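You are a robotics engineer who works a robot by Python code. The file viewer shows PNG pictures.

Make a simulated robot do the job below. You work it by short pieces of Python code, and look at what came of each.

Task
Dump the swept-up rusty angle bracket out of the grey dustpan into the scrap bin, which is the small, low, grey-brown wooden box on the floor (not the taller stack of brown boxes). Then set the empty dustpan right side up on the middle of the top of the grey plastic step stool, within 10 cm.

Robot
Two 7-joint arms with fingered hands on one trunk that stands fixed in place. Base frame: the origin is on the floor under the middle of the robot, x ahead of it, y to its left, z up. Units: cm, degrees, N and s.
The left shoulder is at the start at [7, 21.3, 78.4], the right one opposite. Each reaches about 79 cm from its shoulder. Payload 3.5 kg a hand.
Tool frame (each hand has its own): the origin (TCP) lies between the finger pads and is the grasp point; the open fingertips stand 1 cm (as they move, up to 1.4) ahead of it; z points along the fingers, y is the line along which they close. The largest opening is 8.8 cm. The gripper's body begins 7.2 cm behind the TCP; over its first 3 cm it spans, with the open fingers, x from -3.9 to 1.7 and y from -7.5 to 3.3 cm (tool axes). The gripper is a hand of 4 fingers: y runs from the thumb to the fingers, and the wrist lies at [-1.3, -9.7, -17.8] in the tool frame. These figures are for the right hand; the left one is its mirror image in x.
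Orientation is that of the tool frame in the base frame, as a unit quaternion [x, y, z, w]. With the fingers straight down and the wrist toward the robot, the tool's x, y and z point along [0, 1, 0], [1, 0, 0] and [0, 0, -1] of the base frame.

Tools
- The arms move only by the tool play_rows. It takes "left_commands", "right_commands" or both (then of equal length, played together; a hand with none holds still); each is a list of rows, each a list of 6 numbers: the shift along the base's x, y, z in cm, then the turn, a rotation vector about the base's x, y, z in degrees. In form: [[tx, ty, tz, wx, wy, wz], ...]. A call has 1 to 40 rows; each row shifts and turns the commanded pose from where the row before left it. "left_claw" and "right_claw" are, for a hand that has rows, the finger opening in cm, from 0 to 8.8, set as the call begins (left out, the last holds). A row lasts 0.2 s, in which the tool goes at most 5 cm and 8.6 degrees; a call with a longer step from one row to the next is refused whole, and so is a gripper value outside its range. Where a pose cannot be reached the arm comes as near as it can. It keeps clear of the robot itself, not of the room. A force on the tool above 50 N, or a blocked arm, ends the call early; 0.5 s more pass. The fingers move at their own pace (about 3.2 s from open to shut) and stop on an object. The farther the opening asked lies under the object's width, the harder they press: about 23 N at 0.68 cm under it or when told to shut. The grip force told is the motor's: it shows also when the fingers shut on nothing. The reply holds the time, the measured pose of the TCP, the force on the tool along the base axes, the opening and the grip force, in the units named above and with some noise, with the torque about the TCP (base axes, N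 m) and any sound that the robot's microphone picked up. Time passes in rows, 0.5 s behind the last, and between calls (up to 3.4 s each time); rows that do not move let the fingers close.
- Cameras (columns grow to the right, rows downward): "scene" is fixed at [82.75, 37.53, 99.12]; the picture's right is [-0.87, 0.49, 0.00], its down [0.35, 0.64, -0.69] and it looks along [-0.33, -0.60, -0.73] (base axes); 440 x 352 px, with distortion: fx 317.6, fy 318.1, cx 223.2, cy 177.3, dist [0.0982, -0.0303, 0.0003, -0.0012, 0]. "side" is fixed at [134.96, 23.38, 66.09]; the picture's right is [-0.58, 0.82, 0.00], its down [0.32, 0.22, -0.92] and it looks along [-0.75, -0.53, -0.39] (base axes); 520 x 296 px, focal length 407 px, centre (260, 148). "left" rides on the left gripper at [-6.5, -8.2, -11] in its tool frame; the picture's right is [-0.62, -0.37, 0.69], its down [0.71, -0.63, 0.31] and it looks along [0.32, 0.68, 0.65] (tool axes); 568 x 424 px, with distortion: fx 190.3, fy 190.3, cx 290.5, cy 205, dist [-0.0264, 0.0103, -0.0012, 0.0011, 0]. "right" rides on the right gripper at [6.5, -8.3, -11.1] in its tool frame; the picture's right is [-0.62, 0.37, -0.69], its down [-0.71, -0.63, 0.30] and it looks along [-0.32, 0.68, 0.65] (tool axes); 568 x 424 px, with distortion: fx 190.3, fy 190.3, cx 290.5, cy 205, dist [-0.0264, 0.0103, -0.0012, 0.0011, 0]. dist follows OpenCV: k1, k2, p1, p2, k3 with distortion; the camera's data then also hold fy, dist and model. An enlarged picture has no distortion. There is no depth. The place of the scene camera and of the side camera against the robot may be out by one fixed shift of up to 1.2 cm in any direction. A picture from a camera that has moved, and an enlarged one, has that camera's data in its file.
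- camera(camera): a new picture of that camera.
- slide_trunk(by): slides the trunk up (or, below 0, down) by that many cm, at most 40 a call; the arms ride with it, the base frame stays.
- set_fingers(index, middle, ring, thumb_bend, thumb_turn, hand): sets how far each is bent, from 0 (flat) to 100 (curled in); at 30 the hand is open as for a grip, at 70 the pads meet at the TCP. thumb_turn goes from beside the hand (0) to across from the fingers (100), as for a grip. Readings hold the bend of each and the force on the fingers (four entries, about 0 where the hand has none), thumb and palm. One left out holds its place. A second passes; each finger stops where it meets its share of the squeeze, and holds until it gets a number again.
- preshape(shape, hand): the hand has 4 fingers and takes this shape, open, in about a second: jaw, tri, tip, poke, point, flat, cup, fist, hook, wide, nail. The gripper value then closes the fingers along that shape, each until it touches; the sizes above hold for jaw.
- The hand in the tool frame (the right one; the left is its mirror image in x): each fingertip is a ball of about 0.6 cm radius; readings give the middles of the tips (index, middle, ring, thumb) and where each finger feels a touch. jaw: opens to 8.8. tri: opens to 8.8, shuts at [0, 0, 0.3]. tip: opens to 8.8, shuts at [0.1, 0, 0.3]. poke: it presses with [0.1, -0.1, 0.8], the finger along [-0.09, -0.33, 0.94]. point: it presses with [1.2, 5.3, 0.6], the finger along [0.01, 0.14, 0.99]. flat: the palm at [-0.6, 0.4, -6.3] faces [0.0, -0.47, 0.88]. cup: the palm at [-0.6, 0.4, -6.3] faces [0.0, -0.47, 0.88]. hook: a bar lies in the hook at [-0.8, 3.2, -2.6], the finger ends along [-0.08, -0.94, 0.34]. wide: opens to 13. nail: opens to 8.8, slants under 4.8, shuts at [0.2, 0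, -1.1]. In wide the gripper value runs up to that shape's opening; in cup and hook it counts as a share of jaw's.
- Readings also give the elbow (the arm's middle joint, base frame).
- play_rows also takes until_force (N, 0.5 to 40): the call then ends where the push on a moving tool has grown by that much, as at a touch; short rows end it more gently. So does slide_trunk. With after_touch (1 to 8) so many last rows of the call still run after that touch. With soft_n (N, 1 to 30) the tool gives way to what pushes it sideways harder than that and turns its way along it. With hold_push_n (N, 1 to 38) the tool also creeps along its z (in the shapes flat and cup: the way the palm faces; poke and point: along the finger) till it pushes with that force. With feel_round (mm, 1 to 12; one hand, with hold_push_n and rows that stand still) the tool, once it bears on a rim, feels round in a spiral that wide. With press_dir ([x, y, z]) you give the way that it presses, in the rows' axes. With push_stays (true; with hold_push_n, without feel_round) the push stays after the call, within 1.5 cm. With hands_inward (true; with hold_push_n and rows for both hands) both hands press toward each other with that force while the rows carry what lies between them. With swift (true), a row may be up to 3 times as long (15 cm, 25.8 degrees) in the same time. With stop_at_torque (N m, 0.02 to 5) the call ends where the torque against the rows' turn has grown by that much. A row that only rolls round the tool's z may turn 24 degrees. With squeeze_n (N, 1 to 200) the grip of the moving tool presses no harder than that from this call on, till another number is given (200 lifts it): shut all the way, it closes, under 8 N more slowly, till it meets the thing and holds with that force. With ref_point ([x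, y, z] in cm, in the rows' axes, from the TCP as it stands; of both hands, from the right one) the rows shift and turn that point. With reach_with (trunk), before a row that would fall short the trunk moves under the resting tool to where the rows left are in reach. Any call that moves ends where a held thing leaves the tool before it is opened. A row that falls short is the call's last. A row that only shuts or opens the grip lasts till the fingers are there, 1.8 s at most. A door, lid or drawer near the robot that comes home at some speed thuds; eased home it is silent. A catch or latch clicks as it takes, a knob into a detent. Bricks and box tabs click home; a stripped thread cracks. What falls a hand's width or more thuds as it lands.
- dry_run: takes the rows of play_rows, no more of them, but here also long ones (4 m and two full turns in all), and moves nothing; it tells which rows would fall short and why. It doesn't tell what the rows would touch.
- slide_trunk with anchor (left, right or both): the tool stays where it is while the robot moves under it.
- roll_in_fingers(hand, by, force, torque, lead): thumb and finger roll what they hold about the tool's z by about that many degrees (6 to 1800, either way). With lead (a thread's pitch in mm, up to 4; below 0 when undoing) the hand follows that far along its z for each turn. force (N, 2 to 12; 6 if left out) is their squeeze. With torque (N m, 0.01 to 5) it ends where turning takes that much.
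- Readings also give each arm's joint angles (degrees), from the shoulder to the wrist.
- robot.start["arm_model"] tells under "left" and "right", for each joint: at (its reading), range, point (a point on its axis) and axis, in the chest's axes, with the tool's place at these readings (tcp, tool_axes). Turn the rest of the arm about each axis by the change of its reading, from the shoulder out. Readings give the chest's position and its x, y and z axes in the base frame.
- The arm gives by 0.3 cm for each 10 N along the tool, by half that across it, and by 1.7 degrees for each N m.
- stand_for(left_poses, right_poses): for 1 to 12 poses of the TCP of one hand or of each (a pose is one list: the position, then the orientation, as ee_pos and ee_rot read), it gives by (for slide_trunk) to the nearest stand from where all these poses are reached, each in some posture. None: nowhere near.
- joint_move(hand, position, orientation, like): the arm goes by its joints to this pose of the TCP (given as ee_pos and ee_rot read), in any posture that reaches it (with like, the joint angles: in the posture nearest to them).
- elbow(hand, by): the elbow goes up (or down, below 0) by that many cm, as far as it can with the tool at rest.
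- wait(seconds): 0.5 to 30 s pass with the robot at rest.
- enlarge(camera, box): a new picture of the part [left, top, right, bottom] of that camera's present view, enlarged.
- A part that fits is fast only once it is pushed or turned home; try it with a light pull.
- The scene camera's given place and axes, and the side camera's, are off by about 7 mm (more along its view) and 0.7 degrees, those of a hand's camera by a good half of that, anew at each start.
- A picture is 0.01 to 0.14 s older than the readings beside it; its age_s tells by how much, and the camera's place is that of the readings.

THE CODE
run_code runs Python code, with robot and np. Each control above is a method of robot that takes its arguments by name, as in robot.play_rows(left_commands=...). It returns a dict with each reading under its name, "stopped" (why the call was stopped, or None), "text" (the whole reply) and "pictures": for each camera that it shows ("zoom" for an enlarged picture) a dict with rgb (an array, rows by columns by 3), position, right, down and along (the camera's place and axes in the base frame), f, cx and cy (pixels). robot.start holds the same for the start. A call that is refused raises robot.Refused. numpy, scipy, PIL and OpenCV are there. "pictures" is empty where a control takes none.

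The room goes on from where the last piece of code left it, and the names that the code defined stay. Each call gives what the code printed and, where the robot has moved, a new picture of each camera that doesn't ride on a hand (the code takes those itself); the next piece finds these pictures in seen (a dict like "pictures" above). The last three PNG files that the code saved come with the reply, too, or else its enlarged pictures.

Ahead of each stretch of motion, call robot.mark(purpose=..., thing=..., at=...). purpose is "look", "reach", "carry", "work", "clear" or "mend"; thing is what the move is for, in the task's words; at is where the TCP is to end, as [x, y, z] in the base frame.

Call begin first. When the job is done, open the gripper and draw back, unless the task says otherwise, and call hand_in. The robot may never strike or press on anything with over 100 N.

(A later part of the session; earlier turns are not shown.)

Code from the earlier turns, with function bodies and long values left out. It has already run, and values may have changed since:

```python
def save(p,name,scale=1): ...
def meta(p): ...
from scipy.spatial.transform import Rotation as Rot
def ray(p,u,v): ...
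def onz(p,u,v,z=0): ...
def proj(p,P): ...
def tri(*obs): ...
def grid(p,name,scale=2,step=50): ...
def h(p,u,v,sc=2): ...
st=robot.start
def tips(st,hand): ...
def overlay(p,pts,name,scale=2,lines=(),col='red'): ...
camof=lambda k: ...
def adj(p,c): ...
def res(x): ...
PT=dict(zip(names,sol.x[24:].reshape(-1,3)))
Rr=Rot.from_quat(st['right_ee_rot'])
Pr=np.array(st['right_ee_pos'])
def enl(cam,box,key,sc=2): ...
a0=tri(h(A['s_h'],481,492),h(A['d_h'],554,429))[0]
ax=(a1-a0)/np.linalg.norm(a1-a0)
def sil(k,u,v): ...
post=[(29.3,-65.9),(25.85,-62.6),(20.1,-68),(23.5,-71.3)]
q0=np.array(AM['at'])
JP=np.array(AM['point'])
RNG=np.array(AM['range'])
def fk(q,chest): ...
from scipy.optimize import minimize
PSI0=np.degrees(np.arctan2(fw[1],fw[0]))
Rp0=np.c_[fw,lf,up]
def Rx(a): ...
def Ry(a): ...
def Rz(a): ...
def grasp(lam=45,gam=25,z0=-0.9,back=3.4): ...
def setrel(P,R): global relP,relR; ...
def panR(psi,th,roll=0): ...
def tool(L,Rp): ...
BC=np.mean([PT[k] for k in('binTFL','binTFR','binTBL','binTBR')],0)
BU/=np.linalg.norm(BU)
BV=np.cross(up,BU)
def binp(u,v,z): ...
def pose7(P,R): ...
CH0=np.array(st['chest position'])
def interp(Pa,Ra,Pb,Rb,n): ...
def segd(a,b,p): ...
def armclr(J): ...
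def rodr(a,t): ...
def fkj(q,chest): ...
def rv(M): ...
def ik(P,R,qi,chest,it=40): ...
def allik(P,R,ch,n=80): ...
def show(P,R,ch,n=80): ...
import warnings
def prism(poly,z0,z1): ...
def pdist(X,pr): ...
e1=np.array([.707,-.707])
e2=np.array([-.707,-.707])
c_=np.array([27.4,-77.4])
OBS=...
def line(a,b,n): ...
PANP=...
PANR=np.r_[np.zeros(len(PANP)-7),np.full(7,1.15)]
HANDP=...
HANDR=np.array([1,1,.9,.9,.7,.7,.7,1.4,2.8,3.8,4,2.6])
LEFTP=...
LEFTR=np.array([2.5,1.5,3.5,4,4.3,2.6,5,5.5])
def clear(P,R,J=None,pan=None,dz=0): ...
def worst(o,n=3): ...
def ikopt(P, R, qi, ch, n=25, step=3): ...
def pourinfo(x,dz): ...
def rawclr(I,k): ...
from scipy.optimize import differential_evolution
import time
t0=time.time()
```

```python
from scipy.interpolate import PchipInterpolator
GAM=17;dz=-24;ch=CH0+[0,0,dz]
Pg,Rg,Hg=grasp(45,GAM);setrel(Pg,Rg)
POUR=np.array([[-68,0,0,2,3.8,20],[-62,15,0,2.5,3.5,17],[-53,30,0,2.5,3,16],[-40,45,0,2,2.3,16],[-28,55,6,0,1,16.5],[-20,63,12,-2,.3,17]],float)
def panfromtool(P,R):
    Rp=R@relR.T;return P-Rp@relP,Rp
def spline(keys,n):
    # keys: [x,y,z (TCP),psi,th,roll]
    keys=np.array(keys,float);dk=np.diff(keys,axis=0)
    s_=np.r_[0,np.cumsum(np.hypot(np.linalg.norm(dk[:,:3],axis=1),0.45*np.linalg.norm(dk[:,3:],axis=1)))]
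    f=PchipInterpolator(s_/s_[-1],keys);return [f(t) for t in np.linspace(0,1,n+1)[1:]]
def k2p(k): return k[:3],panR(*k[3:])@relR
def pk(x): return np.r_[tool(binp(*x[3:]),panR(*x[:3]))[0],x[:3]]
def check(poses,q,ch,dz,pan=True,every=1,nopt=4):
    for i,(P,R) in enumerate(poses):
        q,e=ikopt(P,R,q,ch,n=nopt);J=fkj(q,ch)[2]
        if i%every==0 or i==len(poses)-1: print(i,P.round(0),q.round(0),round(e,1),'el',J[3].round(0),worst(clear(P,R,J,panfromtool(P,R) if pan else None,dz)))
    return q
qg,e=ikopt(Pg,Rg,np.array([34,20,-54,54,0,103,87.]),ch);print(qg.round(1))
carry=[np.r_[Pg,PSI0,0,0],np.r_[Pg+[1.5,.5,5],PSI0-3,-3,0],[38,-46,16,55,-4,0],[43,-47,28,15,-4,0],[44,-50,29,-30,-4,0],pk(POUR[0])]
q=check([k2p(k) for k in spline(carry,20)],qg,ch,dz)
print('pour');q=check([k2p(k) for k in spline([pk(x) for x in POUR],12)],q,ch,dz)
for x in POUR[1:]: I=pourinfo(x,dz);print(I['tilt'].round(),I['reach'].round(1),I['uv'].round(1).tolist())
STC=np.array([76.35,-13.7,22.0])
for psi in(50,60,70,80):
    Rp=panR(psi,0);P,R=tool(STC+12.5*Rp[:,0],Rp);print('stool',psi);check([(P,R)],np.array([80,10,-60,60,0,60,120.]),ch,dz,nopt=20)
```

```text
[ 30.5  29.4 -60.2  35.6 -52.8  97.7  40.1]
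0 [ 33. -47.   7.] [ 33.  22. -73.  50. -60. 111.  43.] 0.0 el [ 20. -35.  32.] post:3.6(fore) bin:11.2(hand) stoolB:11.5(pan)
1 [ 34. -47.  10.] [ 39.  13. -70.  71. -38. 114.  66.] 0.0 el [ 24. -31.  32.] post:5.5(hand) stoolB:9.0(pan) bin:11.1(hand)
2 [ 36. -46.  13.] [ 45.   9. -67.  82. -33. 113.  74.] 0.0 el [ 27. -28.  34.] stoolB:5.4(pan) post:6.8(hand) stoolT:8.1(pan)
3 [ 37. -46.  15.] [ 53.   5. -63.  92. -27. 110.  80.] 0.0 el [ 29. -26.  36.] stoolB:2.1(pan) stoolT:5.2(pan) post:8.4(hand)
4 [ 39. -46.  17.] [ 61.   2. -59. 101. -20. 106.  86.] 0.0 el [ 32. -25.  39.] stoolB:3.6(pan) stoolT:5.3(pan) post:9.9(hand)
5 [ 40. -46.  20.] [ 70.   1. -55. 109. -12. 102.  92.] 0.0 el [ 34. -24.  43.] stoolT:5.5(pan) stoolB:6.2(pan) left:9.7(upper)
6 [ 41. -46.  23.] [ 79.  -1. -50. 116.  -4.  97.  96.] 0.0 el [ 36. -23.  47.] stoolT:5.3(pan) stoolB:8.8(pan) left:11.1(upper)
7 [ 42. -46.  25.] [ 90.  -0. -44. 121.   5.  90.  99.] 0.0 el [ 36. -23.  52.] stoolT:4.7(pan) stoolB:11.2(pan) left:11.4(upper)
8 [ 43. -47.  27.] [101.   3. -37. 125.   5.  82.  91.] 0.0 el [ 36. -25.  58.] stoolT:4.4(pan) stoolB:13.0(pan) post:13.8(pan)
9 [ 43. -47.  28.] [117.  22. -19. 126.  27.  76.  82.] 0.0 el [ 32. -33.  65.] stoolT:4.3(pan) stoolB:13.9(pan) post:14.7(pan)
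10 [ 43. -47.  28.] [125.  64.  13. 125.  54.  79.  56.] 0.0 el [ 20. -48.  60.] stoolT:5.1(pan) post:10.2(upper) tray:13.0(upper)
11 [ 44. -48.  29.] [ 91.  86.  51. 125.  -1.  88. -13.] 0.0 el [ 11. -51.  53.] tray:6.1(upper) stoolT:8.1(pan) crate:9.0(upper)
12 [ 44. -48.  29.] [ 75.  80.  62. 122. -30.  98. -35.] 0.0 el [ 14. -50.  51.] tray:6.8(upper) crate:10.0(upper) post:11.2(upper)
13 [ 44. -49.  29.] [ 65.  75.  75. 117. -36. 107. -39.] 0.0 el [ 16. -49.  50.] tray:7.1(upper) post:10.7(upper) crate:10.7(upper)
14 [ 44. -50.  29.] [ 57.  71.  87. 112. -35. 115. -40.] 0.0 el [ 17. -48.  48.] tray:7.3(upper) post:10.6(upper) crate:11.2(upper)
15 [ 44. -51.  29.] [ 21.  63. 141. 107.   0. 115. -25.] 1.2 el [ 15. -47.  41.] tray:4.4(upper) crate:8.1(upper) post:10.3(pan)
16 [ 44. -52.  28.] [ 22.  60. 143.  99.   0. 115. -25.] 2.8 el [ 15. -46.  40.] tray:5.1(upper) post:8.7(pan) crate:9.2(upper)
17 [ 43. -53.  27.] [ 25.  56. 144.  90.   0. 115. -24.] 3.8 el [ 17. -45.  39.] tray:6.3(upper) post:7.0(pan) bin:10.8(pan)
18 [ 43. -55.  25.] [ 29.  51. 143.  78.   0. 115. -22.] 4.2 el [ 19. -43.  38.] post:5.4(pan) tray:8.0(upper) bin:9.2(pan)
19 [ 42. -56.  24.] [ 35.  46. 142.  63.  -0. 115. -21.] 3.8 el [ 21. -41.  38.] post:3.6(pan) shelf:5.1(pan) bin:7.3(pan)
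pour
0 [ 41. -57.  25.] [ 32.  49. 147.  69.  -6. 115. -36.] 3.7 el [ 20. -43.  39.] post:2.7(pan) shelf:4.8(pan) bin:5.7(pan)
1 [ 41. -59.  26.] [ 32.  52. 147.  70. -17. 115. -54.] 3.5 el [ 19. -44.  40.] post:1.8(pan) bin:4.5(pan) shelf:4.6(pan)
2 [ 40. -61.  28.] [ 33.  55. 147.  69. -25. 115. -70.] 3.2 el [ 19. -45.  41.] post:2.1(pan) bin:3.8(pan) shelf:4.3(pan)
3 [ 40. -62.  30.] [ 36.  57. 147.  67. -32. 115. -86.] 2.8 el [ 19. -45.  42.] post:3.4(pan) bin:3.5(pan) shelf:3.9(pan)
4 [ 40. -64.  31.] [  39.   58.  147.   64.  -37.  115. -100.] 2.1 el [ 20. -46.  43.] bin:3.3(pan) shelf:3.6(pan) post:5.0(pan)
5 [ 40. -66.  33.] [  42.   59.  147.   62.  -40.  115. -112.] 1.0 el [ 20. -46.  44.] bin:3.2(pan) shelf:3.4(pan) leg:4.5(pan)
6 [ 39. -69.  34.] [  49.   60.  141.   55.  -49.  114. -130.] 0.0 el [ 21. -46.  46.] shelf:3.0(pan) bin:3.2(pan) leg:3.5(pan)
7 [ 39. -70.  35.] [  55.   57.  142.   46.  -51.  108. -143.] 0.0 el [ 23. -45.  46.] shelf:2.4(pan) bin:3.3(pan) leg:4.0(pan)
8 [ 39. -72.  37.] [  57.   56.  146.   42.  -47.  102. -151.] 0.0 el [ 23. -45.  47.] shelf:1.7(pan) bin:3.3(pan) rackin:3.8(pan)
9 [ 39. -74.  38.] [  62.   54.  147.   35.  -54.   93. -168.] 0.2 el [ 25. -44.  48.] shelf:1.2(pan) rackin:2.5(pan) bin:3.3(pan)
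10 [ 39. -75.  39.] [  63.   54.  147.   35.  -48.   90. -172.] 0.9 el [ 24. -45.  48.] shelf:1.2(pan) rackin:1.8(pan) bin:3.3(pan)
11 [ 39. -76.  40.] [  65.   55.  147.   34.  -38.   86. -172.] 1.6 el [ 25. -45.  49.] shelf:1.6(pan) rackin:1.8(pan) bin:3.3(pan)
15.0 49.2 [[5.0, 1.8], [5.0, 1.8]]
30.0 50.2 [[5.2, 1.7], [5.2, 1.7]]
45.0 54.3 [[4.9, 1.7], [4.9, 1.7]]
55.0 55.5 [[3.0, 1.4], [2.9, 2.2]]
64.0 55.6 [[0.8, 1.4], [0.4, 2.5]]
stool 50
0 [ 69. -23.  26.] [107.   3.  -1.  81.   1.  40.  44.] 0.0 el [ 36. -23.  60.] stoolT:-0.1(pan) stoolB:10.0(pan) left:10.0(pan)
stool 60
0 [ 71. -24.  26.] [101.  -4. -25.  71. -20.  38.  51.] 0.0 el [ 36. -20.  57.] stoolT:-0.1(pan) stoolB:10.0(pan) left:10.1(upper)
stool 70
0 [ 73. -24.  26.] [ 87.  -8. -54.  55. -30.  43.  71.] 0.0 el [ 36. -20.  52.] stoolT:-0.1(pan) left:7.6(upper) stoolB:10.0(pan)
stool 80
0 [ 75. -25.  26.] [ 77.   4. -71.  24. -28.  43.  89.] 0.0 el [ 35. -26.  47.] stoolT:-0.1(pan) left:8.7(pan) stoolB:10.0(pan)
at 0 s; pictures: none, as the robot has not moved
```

```python
Ppre=Pg-3.5*Hg[:,2]
qpre,e=ik(Ppre,Rg,np.array([37,17,-55,66,3,110,92.]),ch);print(qpre.round(1),e)
for t in np.linspace(0,1,11):
    q=q0+(qpre-q0)*t;P,R,J,_=fkj(q,CH0)
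    print(round(t,1),P.round(0),'off',round(segd(Pr,Ppre+[0,0,24],P),1),'W',J[5].round(0),'el',J[3].round(0),'z',R[:,2].round(2),worst(clear(P,R,J,dz=0)))
POUR=np.array([[-70,0,0,4.5,4.3,22],[-64,15,0,4.5,4.2,18],[-55,30,0,4,3.8,16.5],[-42,45,0,3,3,16.5],[-30,55,6,1,1.5,18],[-22,63,12,-1,.7,19]],float)
carry=[np.r_[Pg,PSI0,0,0],np.r_[Pg+[1.2,.2,5],PSI0-3,-3,0],[37,-48,17,60,-4,0],[46,-49,29,28,-4,0],[51,-52,30,-25,-4,0],pk(POUR[0])]
qg,e=ik(Pg,Rg,qpre,ch)
q=check([k2p(k) for k in spline(carry,24)],qg,ch,dz,nopt=0)
print('pour');q=check([k2p(k) for k in spline([pk(x) for x in POUR],12)],q,ch,dz,nopt=0)
for x in POUR[1:]: I=pourinfo(x,dz);print(I['tilt'].round(),I['reach'].round(1),I['uv'].round(1).tolist())
```

```text
[ 38.1  17.1 -52.8  66.2   4.  111.4  89.2] 0.0006913035480191806
0.0 [ 27. -37.  48.] off 0.4 W [ 17. -38.  66.] el [ 28. -40.  88.] z [ 0. -0. -1.] post:16.5(upper) tray:21.5(hand) left:25.3(upper)
0.1 [ 23. -43.  44.] off 6.1 W [ 17. -41.  63.] el [ 29. -39.  86.] z [-0.16 -0.09 -0.98] post:15.4(hand) tray:16.7(hand) crate:20.2(hand)
0.2 [ 21. -50.  42.] off 11.8 W [ 16. -44.  61.] el [ 31. -39.  82.] z [-0.24 -0.19 -0.95] post:8.8(hand) tray:15.5(hand) crate:15.8(hand)
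0.3 [ 20. -56.  42.] off 16.4 W [ 15. -47.  59.] el [ 32. -38.  79.] z [-0.24 -0.31 -0.92] post:3.4(hand) leg:11.5(hand) tray:13.9(hand)
0.4 [ 21. -61.  41.] off 19.7 W [ 15. -50.  57.] el [ 32. -37.  76.] z [-0.17 -0.41 -0.9 ] post:-0.4(hand) leg:6.6(hand) tray:14.4(hand)
0.5 [ 24. -64.  41.] off 21.1 W [ 15. -53.  55.] el [ 32. -36.  72.] z [-0.03 -0.46 -0.89] post:-2.6(hand) leg:5.1(hand) rackin:12.1(hand)
0.6 [ 27. -65.  40.] off 20.5 W [ 16. -55.  53.] el [ 31. -36.  68.] z [ 0.16 -0.43 -0.89] post:-2.1(hand) leg:7.2(hand) rackin:12.2(hand)
0.7 [ 31. -63.  38.] off 17.9 W [ 16. -56.  51.] el [ 30. -35.  65.] z [ 0.33 -0.29 -0.9 ] post:-1.5(hand) leg:8.1(hand) crate:13.3(wrist)
0.8 [ 33. -59.  36.] off 13.4 W [ 16. -57.  48.] el [ 28. -34.  62.] z [ 0.44 -0.05 -0.89] post:0.5(hand) leg:9.3(hand) crate:12.4(wrist)
0.9 [ 33. -54.  33.] off 7.3 W [ 16. -57.  44.] el [ 25. -33.  59.] z [ 0.45  0.27 -0.85] post:2.5(hand) leg:10.9(hand) crate:11.5(wrist)
1.0 [ 31. -47.  31.] off 0.0 W [ 16. -56.  40.] el [ 23. -32.  56.] z [ 0.35  0.58 -0.73] post:5.7(hand) crate:10.5(wrist) tray:11.5(fore)
0 [ 32. -47.   7.] [ 39.  18. -53.  63.   3. 109.  91.] 0.0 el [ 23. -33.  32.] post:4.9(hand) bin:11.2(hand) leg:11.5(wrist)
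1 [ 33. -47.  10.] [ 44.  16. -54.  72.   2. 112.  93.] 0.0 el [ 25. -32.  33.] post:5.0(hand) stoolB:10.1(pan) bin:10.9(hand)
2 [ 35. -48.  13.] [ 48.  13. -55.  80.   0. 114.  95.] 0.0 el [ 27. -31.  35.] post:5.2(hand) stoolB:7.5(pan) stoolT:10.2(pan)
3 [ 36. -48.  15.] [ 53.  11. -56.  88.  -1. 113.  97.] 0.0 el [ 29. -29.  36.] stoolB:4.9(pan) post:5.6(hand) stoolT:7.8(pan)
4 [ 37. -48.  18.] [ 58.   9. -58.  94.  -2. 111.  99.] 0.0 el [ 31. -28.  38.] stoolB:4.4(pan) post:6.3(hand) stoolT:6.4(pan)
5 [ 39. -48.  20.] [ 63.   6. -59. 101.  -4. 109. 102.] 0.0 el [ 32. -27.  40.] stoolT:6.5(pan) stoolB:6.7(pan) post:7.1(hand)
6 [ 41. -48.  23.] [ 67.   2. -61. 106.  -5. 105. 104.] 0.0 el [ 34. -25.  42.] stoolT:6.2(pan) post:8.2(hand) stoolB:9.0(pan)
7 [ 42. -49.  25.] [ 72.  -2. -64. 111.  -6. 100. 107.] 0.0 el [ 35. -23.  44.] stoolT:5.6(pan) left:9.4(upper) post:9.6(hand)
8 [ 44. -49.  27.] [ 76.  -6. -65. 114.  -7.  93. 109.] 0.0 el [ 35. -21.  46.] stoolT:5.3(pan) left:8.9(upper) post:11.1(hand)
9 [ 45. -49.  29.] [ 81.  -9. -64. 117.  -8.  86. 109.] 0.0 el [ 36. -20.  49.] stoolT:5.3(pan) left:7.4(upper) post:12.7(hand)
10 [ 46. -49.  29.] [ 90.  -8. -57. 118.  -6.  77. 104.] 0.0 el [ 37. -20.  53.] stoolT:5.2(pan) left:7.8(upper) post:14.3(pan)
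11 [ 47. -49.  29.] [102.  -4. -44. 118.   5.  68. 100.] 0.0 el [ 36. -22.  59.] stoolT:5.3(pan) left:11.7(upper) tray:14.9(upper)
12 [ 48. -50.  30.] [109.   2. -31. 116.  23.  59. 104.] 0.0 el [ 36. -24.  62.] stoolT:6.5(pan) tray:14.9(upper) left:15.1(upper)
13 [ 49. -50.  30.] [111.   3. -24. 114.  35.  48. 110.] 0.0 el [ 35. -24.  63.] stoolT:8.9(pan) tray:14.9(upper) stoolB:15.8(pan)
14 [ 50. -51.  30.] [112.   2. -20. 110.  42.  37. 114.] 0.0 el [ 35. -24.  63.] stoolT:11.2(pan) tray:14.9(upper) left:15.4(upper)
15 [ 51. -51.  30.] [111.   2. -17. 105.  46.  25. 116.] 0.0 el [ 35. -23.  63.] stoolT:12.9(pan) left:14.2(fore) tray:14.9(upper)
16 [ 51. -52.  30.] [110.   1. -15.  99.  50.  15. 117.] 0.0 el [ 36. -23.  62.] left:13.5(fore) stoolT:14.2(pan) tray:14.9(upper)
17 [ 51. -52.  30.] [108.   1. -14.  93.  53.   5. 117.] 0.0 el [ 36. -23.  61.] left:13.2(fore) bin:14.7(pan) tray:14.9(upper)
18 [ 51. -53.  30.] [106.   2. -13.  86.  55.  -5. 116.] 0.0 el [ 36. -23.  60.] left:13.3(fore) bin:14.1(pan) tray:14.9(upper)
19 [ 50. -53.  29.] [103.   2. -13.  79.  58. -13. 115.] 0.0 el [ 36. -23.  59.] left:13.2(upper) bin:13.4(pan) post:14.8(pan)
20 [ 49. -54.  29.] [ 99.   3. -14.  71.  60. -22. 113.] 0.0 el [ 36. -24.  57.] bin:12.5(pan) post:12.8(pan) left:12.8(upper)
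21 [ 48. -55.  28.] [ 95.   4. -15.  63.  62. -31. 111.] 0.0 el [ 36. -24.  54.] post:10.6(pan) bin:11.5(pan) left:12.7(upper)
22 [ 47. -56.  27.] [ 90.   5. -18.  54.  64. -41. 108.] 0.0 el [ 36. -25.  52.] post:8.4(pan) bin:10.4(pan) shelf:10.8(pan)
23 [ 45. -57.  26.] [ 84.   6. -24.  45.  65. -53. 106.] 0.0 el [ 36. -26.  49.] post:6.3(pan) shelf:6.7(pan) bin:9.3(pan)
pour
0 [ 44. -58.  27.] [ 91.  10. -19.  52.  62. -47. 101.] 0.0 el [ 36. -27.  53.] post:5.3(pan) shelf:6.2(pan) bin:7.1(pan)
1 [ 44. -59.  28.] [ 97.  13. -18.  58.  59. -44.  95.] 0.0 el [ 36. -29.  55.] post:4.4(pan) bin:5.5(pan) shelf:5.9(pan)
2 [ 43. -61.  29.] [102.  16. -20.  60.  55. -43.  88.] 0.0 el [ 35. -30.  58.] post:4.0(pan) bin:4.5(pan) shelf:5.6(pan)
3 [ 42. -62.  30.] [105.  18. -23.  61.  51. -43.  80.] 0.0 el [ 34. -32.  59.] bin:4.0(pan) post:4.7(pan) shelf:5.2(pan)
4 [ 42. -64.  32.] [107.  20. -26.  59.  47. -45.  72.] 0.0 el [ 34. -33.  60.] bin:3.7(pan) shelf:4.8(pan) post:6.0(pan)
5 [ 41. -66.  33.] [107.  22. -30.  56.  43. -48.  65.] 0.0 el [ 33. -34.  60.] bin:3.6(pan) shelf:4.5(pan) leg:6.0(pan)
6 [ 41. -68.  35.] [107.  25. -35.  51.  38. -52.  57.] 0.0 el [ 33. -35.  60.] bin:3.6(pan) shelf:4.0(pan) leg:5.0(pan)
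7 [ 41. -70.  36.] [106.  27. -39.  45.  33. -56.  51.] 0.0 el [ 32. -37.  59.] shelf:3.4(pan) bin:3.9(pan) leg:5.0(pan)
8 [ 40. -72.  38.] [106.  29. -42.  43.  29. -56.  45.] 0.0 el [ 31. -37.  59.] shelf:2.6(pan) bin:4.3(pan) rackin:4.9(pan)
9 [ 40. -74.  39.] [107.  30. -45.  42.  25. -53.  39.] 0.0 el [ 31. -38.  60.] shelf:2.2(pan) rackin:3.5(pan) bin:4.7(pan)
10 [ 40. -75.  41.] [108.  30. -48.  41.  21. -51.  33.] 0.0 el [ 31. -38.  60.] shelf:2.1(pan) rackin:2.7(pan) bin:5.1(pan)
11 [ 40. -76.  42.] [109.  30. -51.  42.  17. -47.  26.] 0.0 el [ 31. -38.  61.] shelf:2.4(pan) rackin:2.6(pan) bin:5.4(pan)
15.0 51.7 [[6.9, 2.4], [6.9, 2.4]]
30.0 52.1 [[6.7, 2.5], [6.7, 2.5]]
45.0 55.5 [[5.9, 2.3], [5.9, 2.3]]
55.0 56.6 [[4.0, 1.8], [3.9, 2.6]]
64.0 56.8 [[1.8, 1.7], [1.5, 2.8]]
at 0 s; pictures: none, as the robot has not moved
```

```python
Pe=Ppre+[0,0,24]
def pathq(qm,qe,n=8): return [q0+(qm-q0)*t for t in np.linspace(0,1,n+1)]+[qm+(qe-qm)*t for t in np.linspace(0,1,n+1)[1:]]
def plen(qm,qe):
    F=[fkj(q,CH0) for q in pathq(qm,qe)]
    Lp=sum(np.linalg.norm(a[0]-b[0]) for a,b in zip(F,F[1:]));La=sum(np.linalg.norm(rv(a[1]@b[1].T)) for a,b in zip(F,F[1:]))
    return Lp,La
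print('straight',np.linalg.norm(Pe-Pr),np.linalg.norm(rv(Rg@Rr.as_matrix().T)))
cands={}
for nm,seed in(('a',qpre),('b',np.array([36,17,-60,62,-20,110,70.]))):
    qe,e=ik(Ppre,Rg,seed,ch)
    o=minimize(lambda qm:np.dot(plen(qm,qe),[1,0.3]),(q0+qe)/2,bounds=RNG+[4,-4],method='L-BFGS-B')
    cands[nm]=(o.x,qe);print(nm,'qe',qe.round(0),'qm',o.x.round(0),np.round(plen(o.x,qe),1))
    for i,q in enumerate(pathq(o.x,qe,5)):
        d_=0 if i<5 else -24
        P,R,J,_=fkj(q,CH0+[0,0,d_]);print('  ',P.round(0),'W',J[5].round(0),'el',J[3].round(0),'z',R[:,2].round(2),'y',R[:,1].round(2),worst(clear(P,R,J,dz=d_),2))
```

```text
straight 19.77283191108815 43.07976511376025
a qe [ 38.  17. -53.  66.   4. 111.  89.] qm [ 78.  -9. -53. 137. -80.  79. -26.] [29.4 93. ]
   [ 27. -37.  48.] W [ 17. -38.  66.] el [ 28. -40.  88.] z [ 0. -0. -1.] y [1. 0. 0.] post:16.5(upper) tray:21.5(hand)
   [ 27. -40.  47.] W [ 18. -38.  65.] el [ 31. -36.  86.] z [-0.08 -0.09 -0.99] y [ 0.99 -0.12 -0.07] post:18.1(fore) tray:20.5(hand)
   [ 27. -41.  45.] W [ 19. -37.  64.] el [ 34. -32.  83.] z [-0.12 -0.16 -0.98] y [ 0.97 -0.22 -0.08] post:18.2(fore) left:20.3(upper)
   [ 28. -41.  44.] W [ 20. -36.  62.] el [ 36. -28.  79.] z [-0.11 -0.21 -0.97] y [ 0.96 -0.28 -0.05] left:16.2(upper) post:18.3(hand)
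   [ 28. -40.  42.] W [ 20. -34.  60.] el [ 36. -23.  75.] z [-0.06 -0.22 -0.97] y [ 0.95 -0.32  0.01] left:11.3(upper) post:19.7(hand)
   [ 29. -37.  16.] W [ 19. -31.  33.] el [ 35. -19.  47.] z [ 0.01 -0.18 -0.98] y [ 0.94 -0.35  0.08] left:6.8(upper) tray:14.9(upper)
   [ 30. -42.  13.] W [ 18. -37.  28.] el [ 34. -22.  43.] z [ 0.13 -0.16 -0.98] y [ 0.91 -0.37  0.18] left:7.6(upper) tray:14.9(upper)
   [ 31. -46.  10.] W [ 17. -42.  24.] el [ 32. -24.  39.] z [ 0.28 -0.07 -0.96] y [ 0.89 -0.36  0.29] left:9.5(upper) post:13.3(hand)
   [ 32. -48.   8.] W [ 16. -48.  21.] el [ 29. -27.  36.] z [ 0.41  0.1  -0.91] y [ 0.87 -0.33  0.36] post:10.3(hand) crate:11.3(wrist)
   [ 32. -48.   7.] W [ 16. -52.  18.] el [ 26. -30.  34.] z [ 0.44  0.34 -0.83] y [ 0.89 -0.28  0.36] post:7.4(hand) crate:10.1(wrist)
   [ 31. -47.   7.] W [ 16. -56.  16.] el [ 23. -32.  32.] z [ 0.35  0.58 -0.73] y [ 0.94 -0.2   0.29] post:5.7(hand) crate:10.5(wrist)
b qe [ 35.  16. -62.  65. -21. 112.  71.] qm [ 77.  -9. -56. 133. -80.  71. -25.] [31.1 88.9]
   [ 27. -37.  48.] W [ 17. -38.  66.] el [ 28. -40.  88.] z [ 0. -0. -1.] y [1. 0. 0.] post:16.5(upper) tray:21.5(hand)
   [ 27. -40.  47.] W [ 18. -38.  65.] el [ 31. -36.  86.] z [-0.09 -0.08 -0.99] y [ 0.99 -0.11 -0.08] post:17.8(fore) tray:20.3(hand)
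   [ 27. -41.  45.] W [ 19. -38.  64.] el [ 34. -32.  83.] z [-0.13 -0.15 -0.98] y [ 0.98 -0.19 -0.1 ] post:17.5(fore) tray:20.2(hand)
   [ 28. -41.  44.] W [ 20. -37.  62.] el [ 36. -28.  79.] z [-0.13 -0.19 -0.97] y [ 0.97 -0.25 -0.08] left:16.3(upper) post:18.0(hand)
   [ 29. -40.  42.] W [ 21. -35.  60.] el [ 36. -24.  75.] z [-0.09 -0.19 -0.98] y [ 0.96 -0.28 -0.03] left:11.6(upper) post:19.3(fore)
   [ 29. -37.  15.] W [ 20. -33.  33.] el [ 35. -19.  47.] z [-0.03 -0.14 -0.99] y [ 0.96 -0.3   0.01] left:7.1(upper) tray:14.9(upper)
   [ 31. -43.  12.] W [ 20. -38.  29.] el [ 34. -22.  43.] z [ 0.09 -0.14 -0.99] y [ 0.93 -0.33  0.13] left:7.7(upper) tray:14.9(upper)
   [ 32. -47.  10.] W [ 19. -43.  25.] el [ 32. -24.  39.] z [ 0.24 -0.07 -0.97] y [ 0.91 -0.33  0.25] left:9.6(upper) post:13.1(hand)
   [ 33. -49.   8.] W [ 18. -48.  22.] el [ 29. -27.  36.] z [ 0.36  0.08 -0.93] y [ 0.9  -0.3   0.33] post:9.5(hand) bin:12.1(hand)
   [ 33. -49.   7.] W [ 17. -53.  19.] el [ 26. -30.  33.] z [ 0.42  0.31 -0.85] y [ 0.9  -0.26  0.34] post:6.9(hand) crate:10.9(wrist)
   [ 31. -47.   7.] W [ 16. -56.  16.] el [ 22. -32.  31.] z [ 0.35  0.58 -0.73] y [ 0.94 -0.2   0.29] post:5.7(hand) crate:10.5(wrist)
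at 0 s; pictures: none, as the robot has not moved
```

```python
qe=qpre
for w in(0.1,0.2):
    o=minimize(lambda qm:np.dot(plen(qm,qe),[1,w]),cands['a'][0],bounds=RNG+[5,-5],method='L-BFGS-B')
    cands[w]=o.x;print(w,'qm',o.x.round(0),np.round(plen(o.x,qe),1))
    for i,q in enumerate(pathq(o.x,qe,5)):
        P,R,J,_=fkj(q,CH0);print('  ',P.round(0),'W',J[5].round(0),'el',J[3].round(0),'z',R[:,2].round(2),'y',R[:,1].round(2),worst(clear(P,R,J,dz=0),2))
for d_ in(-6,-12,-18,-24):
    P,R,J,_=fkj(qe,CH0+[0,0,d_]);print(d_,worst(clear(P,R,J,dz=d_),4))
# finger tips against the handle for the vertical descent
for t in np.array(st['right_fingertips']):
    p=Ppre+Rg@t-(a0+3.4*ax);print((Rp0.T@p).round(1))
```

```text
0.1 qm [ 76.  -5. -46. 139. -79.  95. -25.] [ 26.5 109.5]
   [ 27. -37.  48.] W [ 17. -38.  66.] el [ 28. -40.  88.] z [ 0. -0. -1.] y [1. 0. 0.] post:16.5(upper) tray:21.5(hand)
   [ 27. -40.  46.] W [ 18. -38.  65.] el [ 31. -37.  86.] z [-0.08 -0.11 -0.99] y [ 0.98 -0.16 -0.06] post:18.3(fore) tray:20.3(hand)
   [ 27. -42.  45.] W [ 19. -36.  63.] el [ 34. -33.  83.] z [-0.1  -0.2  -0.97] y [ 0.95 -0.29 -0.04] post:17.5(hand) tray:20.1(hand)
   [ 27. -42.  44.] W [ 19. -35.  61.] el [ 36. -29.  78.] z [-0.08 -0.27 -0.96] y [ 0.92 -0.38  0.03] post:16.7(hand) left:17.0(upper)
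   [ 27. -41.  43.] W [ 18. -33.  59.] el [ 36. -25.  74.] z [-0.01 -0.31 -0.95] y [ 0.89 -0.44  0.14] left:12.9(upper) post:17.5(hand)
   [ 27. -39.  42.] W [ 16. -30.  56.] el [ 35. -21.  70.] z [ 0.1  -0.31 -0.95] y [ 0.85 -0.47  0.24] left:8.2(upper) tray:17.6(hand)
   [ 29. -43.  38.] W [ 15. -36.  52.] el [ 34. -23.  66.] z [ 0.26 -0.23 -0.94] y [ 0.83 -0.44  0.34] left:8.7(upper) tray:12.2(wrist)
   [ 30. -46.  36.] W [ 15. -42.  48.] el [ 32. -26.  63.] z [ 0.41 -0.09 -0.91] y [ 0.82 -0.4   0.41] tray:8.5(wrist) left:10.6(upper)
   [ 32. -48.  34.] W [ 14. -47.  45.] el [ 29. -28.  60.] z [ 0.49  0.12 -0.87] y [ 0.84 -0.35  0.42] tray:8.6(wrist) crate:9.9(wrist)
   [ 32. -48.  32.] W [ 15. -52.  42.] el [ 26. -30.  58.] z [ 0.47  0.35 -0.81] y [ 0.88 -0.29  0.39] post:7.7(hand) crate:9.1(wrist)
   [ 31. -47.  31.] W [ 16. -56.  40.] el [ 23. -32.  56.] z [ 0.35  0.58 -0.73] y [ 0.94 -0.2   0.29] post:5.7(hand) crate:10.5(wrist)
0.2 qm [ 77.  -8. -51. 138. -79.  84. -26.] [28.1 98.6]
   [ 27. -37.  48.] W [ 17. -38.  66.] el [ 28. -40.  88.] z [ 0. -0. -1.] y [1. 0. 0.] post:16.5(upper) tray:21.5(hand)
   [ 27. -40.  47.] W [ 18. -38.  65.] el [ 31. -37.  86.] z [-0.08 -0.1  -0.99] y [ 0.99 -0.14 -0.07] post:18.2(fore) tray:20.3(hand)
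   [ 27. -41.  45.] W [ 19. -37.  64.] el [ 34. -32.  83.] z [-0.12 -0.18 -0.98] y [ 0.97 -0.25 -0.07] post:18.1(hand) tray:20.1(hand)
   [ 27. -41.  44.] W [ 19. -35.  62.] el [ 36. -28.  79.] z [-0.1  -0.23 -0.97] y [ 0.95 -0.32 -0.02] left:16.3(upper) post:17.7(hand)
   [ 28. -40.  42.] W [ 19. -33.  59.] el [ 36. -24.  74.] z [-0.05 -0.26 -0.96] y [ 0.93 -0.37  0.05] left:11.7(upper) post:18.8(hand)
   [ 28. -38.  41.] W [ 18. -31.  57.] el [ 35. -19.  70.] z [ 0.04 -0.23 -0.97] y [ 0.91 -0.39  0.13] left:7.3(upper) tray:18.7(hand)
   [ 29. -42.  37.] W [ 17. -36.  52.] el [ 34. -22.  66.] z [ 0.17 -0.19 -0.97] y [ 0.89 -0.39  0.24] left:7.8(upper) tray:13.5(wrist)
   [ 31. -46.  35.] W [ 16. -42.  48.] el [ 32. -25.  63.] z [ 0.32 -0.08 -0.94] y [ 0.87 -0.37  0.33] left:9.7(upper) tray:9.9(wrist)
   [ 32. -48.  33.] W [ 16. -47.  45.] el [ 29. -27.  60.] z [ 0.43  0.11 -0.9 ] y [ 0.86 -0.33  0.38] tray:9.7(wrist) post:10.5(hand)
   [ 32. -48.  32.] W [ 15. -52.  42.] el [ 26. -30.  58.] z [ 0.45  0.34 -0.82] y [ 0.89 -0.28  0.37] post:7.5(hand) crate:9.7(wrist)
   [ 31. -47.  31.] W [ 16. -56.  40.] el [ 23. -32.  56.] z [ 0.35  0.58 -0.73] y [ 0.94 -0.2   0.29] post:5.7(hand) crate:10.5(wrist)
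-6 post:5.7(hand) crate:10.5(wrist) tray:11.5(fore) leg:12.2(wrist)
-12 post:5.7(hand) crate:10.5(wrist) leg:12.2(wrist) tray:12.7(fore)
-18 post:5.7(hand) crate:10.5(wrist) leg:12.2(wrist) bin:13.0(hand)
-24 post:5.7(hand) crate:10.5(wrist) leg:12.2(wrist) bin:12.4(hand)
[ 1.5 -3.8  4.3]
[ 0.5 -4.3  3.4]
[-0.8 -4.4  2.8]
[0.9 5.6 1.2]
at 0 s; pictures: none, as the robot has not moved
```

```python
def brief(r,keys=('right_ee_pos','right_ee_rot','right_joint angles','right_elbow','right_wrist_force','right_ft_torque','right_grip_width','right_grip_force','right_bend','right_finger forces','chest position')):
    global last;last=r
    print('t',r.get('time'),'stopped:',r['stopped']);
    for k in keys: print('  ',k,r.get(k))
def cur(r): return np.array(r['right_ee_pos'],float),Rot.from_quat(r['right_ee_rot']).as_matrix()
qm=cands[0.2];Pm,Rm,_,_=fkj(qm,CH0)
robot.mark(purpose='reach',thing='grey dustpan handle',at=Pg.round(1).tolist())
r1=robot.joint_move(hand='right',position=Pm.tolist(),orientation=Rot.from_matrix(Rm).as_quat().tolist(),like=qm.tolist());brief(r1)
qa=np.array(r1['right_joint angles'])
mn=min(min(v[0] for k,v in clear(*fkj(qa+(qe-qa)*t,CH0)[:3]).items()) for t in np.linspace(0,1,15));print('min clearance of 2nd leg',mn,np.abs(qa-qm).max())
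if r1['stopped'] is None and mn>4.5 and np.abs(qa-qm).max()<20:
    r2=robot.joint_move(hand='right',position=Pe.tolist(),orientation=Rot.from_matrix(Rg).as_quat().tolist(),like=qe.tolist());brief(r2);print(r2['text'])
pr=robot.camera(camera='right')['pictures']['right']
overlay(pr,[a0,PT['hole'],PT['backF'],PT['backN'],PT['lipF'],PT['binTFR']],'a.png',2)
```

```text
t 2.0 stopped: None
   right_ee_pos [27.82, -37.61, 40.67]
   right_ee_rot [0.834, 0.54, -0.05, 0.108]
   right_joint angles [78.5, -8.3, -49.9, 138.7, -74.9, 84.2, -22.7]
   right_elbow [35.41, -19.1, 70.63]
   right_wrist_force [-1.1, -0.7, 0.7]
   right_ft_torque [0.05, 0.03, -0.01]
   right_grip_width 8.76
   right_grip_force 0.0
   right_bend [30.0, 30.0, 30.0, 30.0, 97.0]
   right_finger forces [0.0, 0.1, 0.0, 0.1, 0.0, 0.0]
   chest position [0.19, -0.18, 78.51]
min clearance of 2nd leg 5.7 4.099999999999994
Traceback (most recent call last):
  File "code22", line 13, in <module>
    r2=robot.joint_move(hand='right',position=Pe.tolist(),orientation=Rot.from_matrix(Rg).as_quat().tolist(),like=qe.tolist());brief(r2);print(r2['text'])
Refused: it found no way there; nothing moved
at 2 s; pictures: scene, side
```

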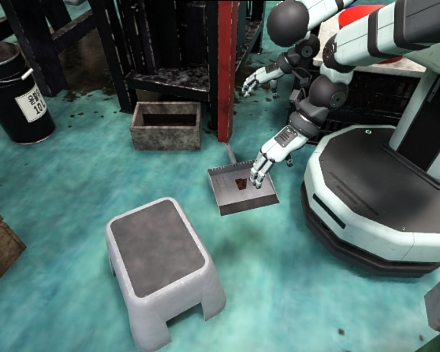

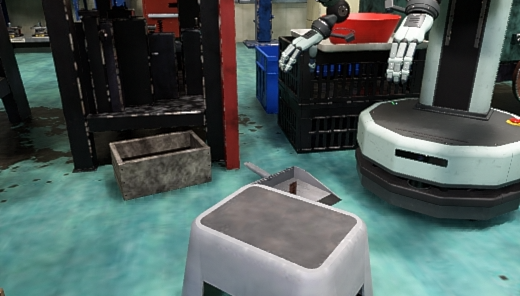

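```python
def rows_from(P,R,poses):
    out=[]
    for P2,R2 in poses:
        out.append([float(x) for x in np.r_[P2-P,rv(R2@R.T)]]);P,R=P2,R2
    return out
Pc,Rc=cur(r1)
def dry(poses,off=24):
    rows=rows_from(Pc,Rc,[(P+[0,0,off],R) for P,R in poses]);t=robot.dry_run(right_commands=rows)['text']
    return '\n'.join(l for l in t.split('\n') if 'fingertips' not in l)
app=interp(Pc-[0,0,24],Rc,Ppre,Rg,6)+[(Pg,Rg)]
print('approach:',dry(app))
full=app+[k2p(k) for k in spline(carry,20)]+[k2p(k) for k in spline([pk(x) for x in POUR],10)]
print('full:',dry(full))
check(app,qa,ch,-24,pan=False,nopt=0)
print(fkj(qa,CH0)[0],Pc,rv(fkj(qa,CH0)[1]@Rc.T))
```

```text
approach: every row is in reach
full: right hand would fall short: row 9, 10, 11, 12, 13, 14, 15, 16, 17, 18, 19, 20, 21, 22, 23, 24 (row 9: the arm would meet the robot's body; short by 2.4 cm and 2.0 degrees; another posture of the arm reaches the last pose; with reach_with the robot looks for a place from which the rows are in reach)
0 [ 28. -39.  15.] [ 55. -23. -72. 132. -58.  90.  28.] 0.0 el [ 30. -12.  38.] left:2.7(upper) tray:14.9(upper) crate:18.6(wrist)
1 [ 29. -41.  13.] [ 43. -19. -79. 123. -52. 100.  45.] 0.0 el [ 26. -15.  33.] left:6.3(upper) tray:14.4(wrist) crate:15.0(wrist)
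2 [ 29. -42.  12.] [ 38. -11. -79. 112. -50. 107.  51.] 0.0 el [ 25. -19.  31.] left:9.8(upper) crate:12.0(wrist) post:14.9(hand)
3 [ 30. -44.  10.] [ 36.  -3. -78.  98. -48. 113.  53.] 0.0 el [ 24. -23.  30.] crate:10.1(wrist) post:11.7(hand) left:13.5(upper)
4 [ 30. -45.   9.] [ 34.   7. -75.  81. -46. 115.  54.] 0.0 el [ 23. -28.  30.] post:8.7(hand) crate:9.6(wrist) tray:14.3(upper)
5 [ 31. -47.   7.] [ 32.  18. -70.  60. -43. 113.  55.] 0.0 el [ 21. -33.  31.] post:5.7(hand) crate:10.5(wrist) leg:12.2(wrist)
6 [ 32. -48.   4.] [ 32.  25. -61.  45. -39. 101.  53.] 0.0 el [ 19. -36.  32.] post:4.9(hand) tray:11.3(upper) leg:11.4(wrist)
[ 27.89039665 -37.79233964  40.9817374 ] [ 27.82 -37.61  40.67] [-0.16666628 -0.45901873  0.01812487]
at 2 s; pictures: scene, side
```

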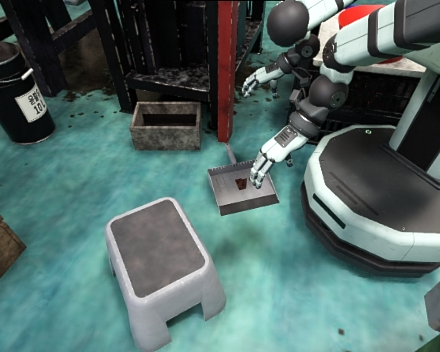

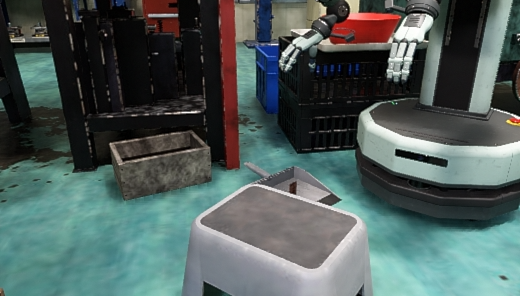

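```python
CAM=np.array([6.9,-9.1,-11.9])
def camd(q):
    P,R,J,_=fkj(q,np.zeros(3));c=P+R@CAM
    return min(segd(J[3],J[4],c),np.linalg.norm(c-J[4]))
def manifold(P,R,q,ch,step=6,n=70):
    q,e=ik(P,R,q,ch)
    if e>0.1:return []
    out=[q]
    for sg in(1,-1):
        qq=q.copy();nv=sg*np.linalg.svd(fkj(qq,ch)[3])[2][-1];L=[]
        for _ in range(n):
            n2=np.linalg.svd(fkj(qq,ch)[3])[2][-1];nv=n2*np.sign(n2@nv)
            q2=qq+step*nv
            if (q2<RNG[:,0]).any() or (q2>RNG[:,1]).any():break
            q2,e=ik(P,R,q2,ch)
            if e>0.1:break
            L.append(q2);qq=q2
        out=out+L if sg==1 else L[::-1]+out
    return out
print('now',camd(qa),'start',camd(q0),'qe',camd(qe))
cp=[k2p(k) for k in spline(carry,20)]
q=qe
for nm,(P,R) in [('pre',(Ppre,Rg)),('grasp',(Pg,Rg)),('r8',cp[0]),('r9',cp[1])]+[('app%d'%i,app[i]) for i in(4,3,2,1)]:
    M=manifold(P,R,np.array([34,10,-70,75,-35,108,60.]),ch);print(nm,len(M))
    for q in M[::4]+M[-1:]:
        J=fkj(q,ch)[2];print('    ',q.round(0),'cam',round(camd(q),1),'el',J[3].round(0),worst(clear(P,R,J,dz=-24),2))
```

```text
now 15.606345748693258 start 16.500211910208908 qe 3.8647607520056546
pre 30
     [ 29.  22. -76.  51. -64. 115.  37.] cam 7.6 el [ 19. -35.  31.] post:4.0(fore) crate:10.5(wrist)
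     [ 32.  18. -71.  58. -47. 113.  51.] cam 6.9 el [ 20. -33.  31.] post:5.6(fore) crate:10.5(wrist)
     [ 34.  17. -65.  63. -30. 112.  65.] cam 6.0 el [ 22. -32.  31.] post:5.7(hand) crate:10.5(wrist)
     [ 37.  16. -59.  66. -11. 112.  78.] cam 4.9 el [ 22. -32.  32.] post:5.7(hand) crate:10.5(wrist)
     [ 38.  17. -51.  66.   7. 111.  92.] cam 3.7 el [ 23. -32.  32.] post:5.7(hand) crate:10.5(wrist)
     [ 39.  19. -44.  64.  26. 112. 105.] cam 2.6 el [ 23. -33.  32.] post:5.7(hand) crate:10.3(fore)
     [ 38.  22. -37.  60.  43. 113. 118.] cam 1.9 el [ 22. -34.  32.] post:5.7(hand) crate:9.8(fore)
     [ 36.  25. -30.  53.  60. 114. 132.] cam 1.8 el [ 20. -35.  32.] post:5.7(hand) crate:9.2(fore)
     [ 35.  26. -28.  51.  64. 115. 135.] cam 1.8 el [ 20. -36.  32.] post:5.7(hand) crate:9.1(fore)
grasp 46
     [ 19.  45. -29.   4. -64.  69.  25.] cam 12.6 el [ 11. -43.  35.] tray:3.3(upper) post:3.4(fore)
     [ 26.  40. -44.  16. -65.  81.  26.] cam 11.7 el [ 14. -42.  35.] post:2.8(fore) tray:5.8(upper)
     [ 29.  34. -56.  28. -60.  93.  32.] cam 10.4 el [ 17. -40.  34.] post:3.0(fore) tray:8.4(upper)
     [ 31.  27. -61.  40. -48. 100.  45.] cam 8.9 el [ 19. -37.  32.] post:4.3(fore) tray:10.5(upper)
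     [ 32.  23. -60.  47. -31. 102.  60.] cam 7.4 el [ 20. -35.  32.] post:4.9(hand) leg:11.4(wrist)
     [ 33.  21. -56.  51. -13. 103.  74.] cam 6.0 el [ 20. -34.  31.] post:4.9(hand) leg:11.4(wrist)
     [ 33.  21. -50.  52.   5. 103.  89.] cam 4.7 el [ 20. -34.  31.] post:4.9(hand) crate:11.2(fore)
     [ 32.  22. -45.  50.  23. 103. 103.] cam 3.8 el [ 20. -34.  31.] post:4.9(hand) crate:10.3(fore)
     [ 29.  23. -41.  44.  40. 101. 118.] cam 3.6 el [ 18. -35.  31.] post:4.9(hand) crate:9.3(fore)
     [ 24.  25. -39.  34.  55.  97. 132.] cam 4.5 el [ 15. -36.  30.] post:4.9(hand) crate:8.0(fore)
     [ 16.  28. -44.  21.  63.  86. 142.] cam 6.4 el [ 12. -37.  30.] post:4.9(hand) crate:6.4(fore)
     [  8.  33. -54.   7.  65.  72. 145.] cam 8.4 el [  9. -40.  31.] tray:4.6(upper) crate:4.7(fore)
     [  7.  35. -56.   4.  64.  69. 144.] cam 8.8 el [  8. -40.  32.] tray:3.8(upper) crate:4.3(fore)
r8 44
     [ 31.  35. -65.  28. -84. 101.  17.] cam 9.9 el [ 18. -41.  35.] post:0.8(fore) leg:8.2(fore)
     [ 31.  28. -74.  39. -75. 110.  28.] cam 8.3 el [ 19. -38.  33.] post:1.8(fore) leg:9.9(fore)
     [ 32.  23. -73.  50. -61. 112.  42.] cam 7.4 el [ 20. -35.  32.] post:3.4(fore) bin:11.1(hand)
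     [ 34.  19. -69.  58. -44. 111.  56.] cam 6.5 el [ 21. -34.  32.] post:4.9(hand) bin:11.1(hand)
     [ 37.  17. -63.  62. -26. 110.  70.] cam 5.5 el [ 22. -33.  32.] post:4.9(hand) bin:11.1(hand)
     [ 39.  17. -57.  65.  -8. 110.  84.] cam 4.4 el [ 23. -32.  32.] post:4.9(hand) bin:11.1(hand)
     [ 40.  18. -50.  64.  11. 110.  97.] cam 3.2 el [ 23. -33.  32.] post:4.9(hand) bin:11.1(hand)
     [ 40.  20. -43.  62.  29. 110. 111.] cam 2.4 el [ 23. -33.  33.] post:4.9(hand) bin:11.1(hand)
     [ 39.  23. -36.  57.  46. 111. 124.] cam 2.1 el [ 22. -34.  33.] post:4.9(hand) crate:10.8(fore)
     [ 36.  26. -30.  49.  63. 112. 138.] cam 2.4 el [ 20. -36.  32.] post:4.9(hand) crate:10.2(fore)
     [ 30.  28. -27.  38.  76. 110. 152.] cam 3.4 el [ 17. -36.  31.] post:4.9(hand) crate:9.5(fore)
     [ 24.  29. -31.  29.  83. 103. 161.] cam 4.8 el [ 15. -37.  31.] post:4.9(hand) crate:8.3(fore)
r9 17
     [ 39.  14. -70.  72. -38. 115.  67.] cam 4.9 el [ 24. -31.  32.] post:5.0(hand) bin:10.8(hand)
     [ 42.  14. -63.  74. -20. 114.  80.] cam 4.1 el [ 25. -31.  33.] post:5.0(hand) bin:10.8(hand)
     [ 45.  15. -56.  76.  -1. 113.  93.] cam 3.2 el [ 26. -31.  34.] post:5.0(hand) bin:10.8(hand)
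     [ 47.  17. -48.  75.  18. 114. 105.] cam 2.2 el [ 26. -32.  34.] post:5.0(hand) bin:10.8(hand)
     [ 48.  20. -40.  72.  36. 115. 118.] cam 1.5 el [ 26. -33.  35.] post:5.0(hand) bin:10.8(hand)
     [ 48.  20. -40.  72.  36. 115. 118.] cam 1.5 el [ 26. -33.  35.] post:5.0(hand) bin:10.8(hand)
app4 20
     [ 34.   7. -75.  81. -46. 115.  54.] cam 6.4 el [ 23. -28.  30.] post:8.7(hand) crate:9.6(wrist)
     [ 39.   6. -67.  84. -27. 113.  66.] cam 5.9 el [ 24. -27.  31.] post:8.7(hand) crate:9.6(wrist)
     [ 42.   7. -59.  86.  -8. 112.  78.] cam 5.0 el [ 25. -28.  32.] post:8.7(hand) crate:9.6(wrist)
     [ 45.   9. -51.  86.  11. 112.  90.] cam 3.9 el [ 26. -28.  33.] post:8.7(hand) crate:9.6(wrist)
     [ 48.  13. -44.  84.  30. 113. 101.] cam 2.9 el [ 27. -30.  34.] post:8.7(hand) crate:9.6(wrist)
     [ 49.  16. -38.  82.  43. 114. 110.] cam 2.3 el [ 26. -31.  34.] post:8.7(hand) crate:9.6(wrist)
app3 25
     [ 33.  -2. -82.  96. -57. 114.  49.] cam 6.5 el [ 23. -23.  30.] crate:10.1(wrist) post:11.7(hand)
     [ 39.  -3. -73.  99. -38. 111.  58.] cam 6.5 el [ 25. -23.  31.] crate:10.1(wrist) post:11.7(hand)
     [ 44.  -2. -65. 101. -19. 110.  69.] cam 6.0 el [ 27. -23.  33.] crate:10.1(wrist) left:11.1(upper)
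     [ 49.   0. -56. 101.  -0. 109.  79.] cam 5.2 el [ 28. -24.  34.] crate:10.1(wrist) left:10.8(upper)
     [ 53.   4. -48. 101.  19. 110.  89.] cam 4.2 el [ 29. -26.  35.] crate:10.1(wrist) left:11.5(upper)
     [ 56.   9. -39.  99.  38. 111. 100.] cam 3.4 el [ 30. -28.  37.] crate:10.1(wrist) post:11.7(hand)
     [ 58.  15. -31.  96.  57. 114. 110.] cam 2.7 el [ 30. -30.  38.] crate:10.1(wrist) post:11.7(hand)
     [ 58.  15. -31.  96.  57. 114. 110.] cam 2.7 el [ 30. -30.  38.] crate:10.1(wrist) post:11.7(hand)
app2 36
     [ 24.  -9. -97. 107. -80. 114.  38.] cam 6.1 el [ 20. -20.  28.] crate:12.0(wrist) tray:14.6(upper)
     [ 33. -11. -87. 110. -63. 109.  45.] cam 7.0 el [ 23. -19.  30.] crate:12.0(wrist) left:12.0(upper)
     [ 41. -11. -77. 112. -44. 107.  53.] cam 7.3 el [ 26. -18.  32.] left:9.1(upper) crate:12.0(wrist)
     [ 47. -10. -67. 113. -26. 105.  62.] cam 7.1 el [ 28. -19.  34.] left:7.2(upper) crate:12.0(wrist)
     [ 53.  -8. -57. 114.  -6. 104.  71.] cam 6.4 el [ 30. -20.  36.] left:6.6(upper) crate:12.0(wrist)
     [ 58.  -4. -48. 114.  13. 104.  80.] cam 5.5 el [ 31. -22.  37.] left:7.3(upper) crate:12.0(wrist)
     [ 62.   1. -40. 113.  32. 105.  89.] cam 4.6 el [ 32. -24.  39.] left:9.1(upper) crate:12.0(wrist)
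     [ 65.   8. -31. 111.  51. 107.  98.] cam 3.8 el [ 32. -27.  40.] crate:12.0(wrist) left:12.0(upper)
     [ 67.  16. -22. 109.  70. 111. 106.] cam 3.2 el [ 32. -31.  41.] crate:12.0(wrist) post:14.9(hand)
     [ 68.  23. -16. 107.  84. 115. 111.] cam 2.9 el [ 31. -34.  42.] crate:12.0(wrist) post:14.9(hand)
app1 36
     [ 28. -17. -98. 120. -82. 104.  35.] cam 7.4 el [ 21. -16.  29.] left:12.6(upper) tray:14.4(wrist)
     [ 37. -19. -86. 122. -64. 101.  40.] cam 8.3 el [ 24. -15.  32.] left:8.5(upper) tray:14.4(wrist)
     [ 46. -19. -75. 123. -46.  99.  47.] cam 8.7 el [ 27. -15.  34.] left:5.5(upper) tray:14.4(wrist)
     [ 54. -17. -65. 124. -28.  98.  55.] cam 8.5 el [ 30. -15.  37.] left:3.7(upper) tray:14.4(wrist)
     [ 61. -14. -54. 125.  -9.  97.  63.] cam 7.8 el [ 32. -16.  39.] left:3.5(upper) tray:14.4(wrist)
     [ 66. -10. -45. 124.  10.  97.  71.] cam 7.0 el [ 33. -18.  41.] left:4.8(upper) tray:14.4(wrist)
     [ 70.  -4. -36. 124.  29.  98.  79.] cam 6.1 el [ 34. -21.  42.] left:7.2(upper) tray:14.4(wrist)
     [ 73.   4. -27. 123.  49.  99.  87.] cam 5.3 el [ 34. -25.  44.] left:10.5(upper) tray:14.4(wrist)
     [ 75.  13. -18. 122.  68. 102.  94.] cam 4.6 el [ 34. -29.  45.] tray:14.4(wrist) left:14.5(upper)
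     [ 76.  20. -12. 120.  82. 104.  98.] cam 4.1 el [ 33. -32.  45.] tray:14.4(wrist) crate:15.0(wrist)
at 2 s; pictures: none, as the robot has not moved
```

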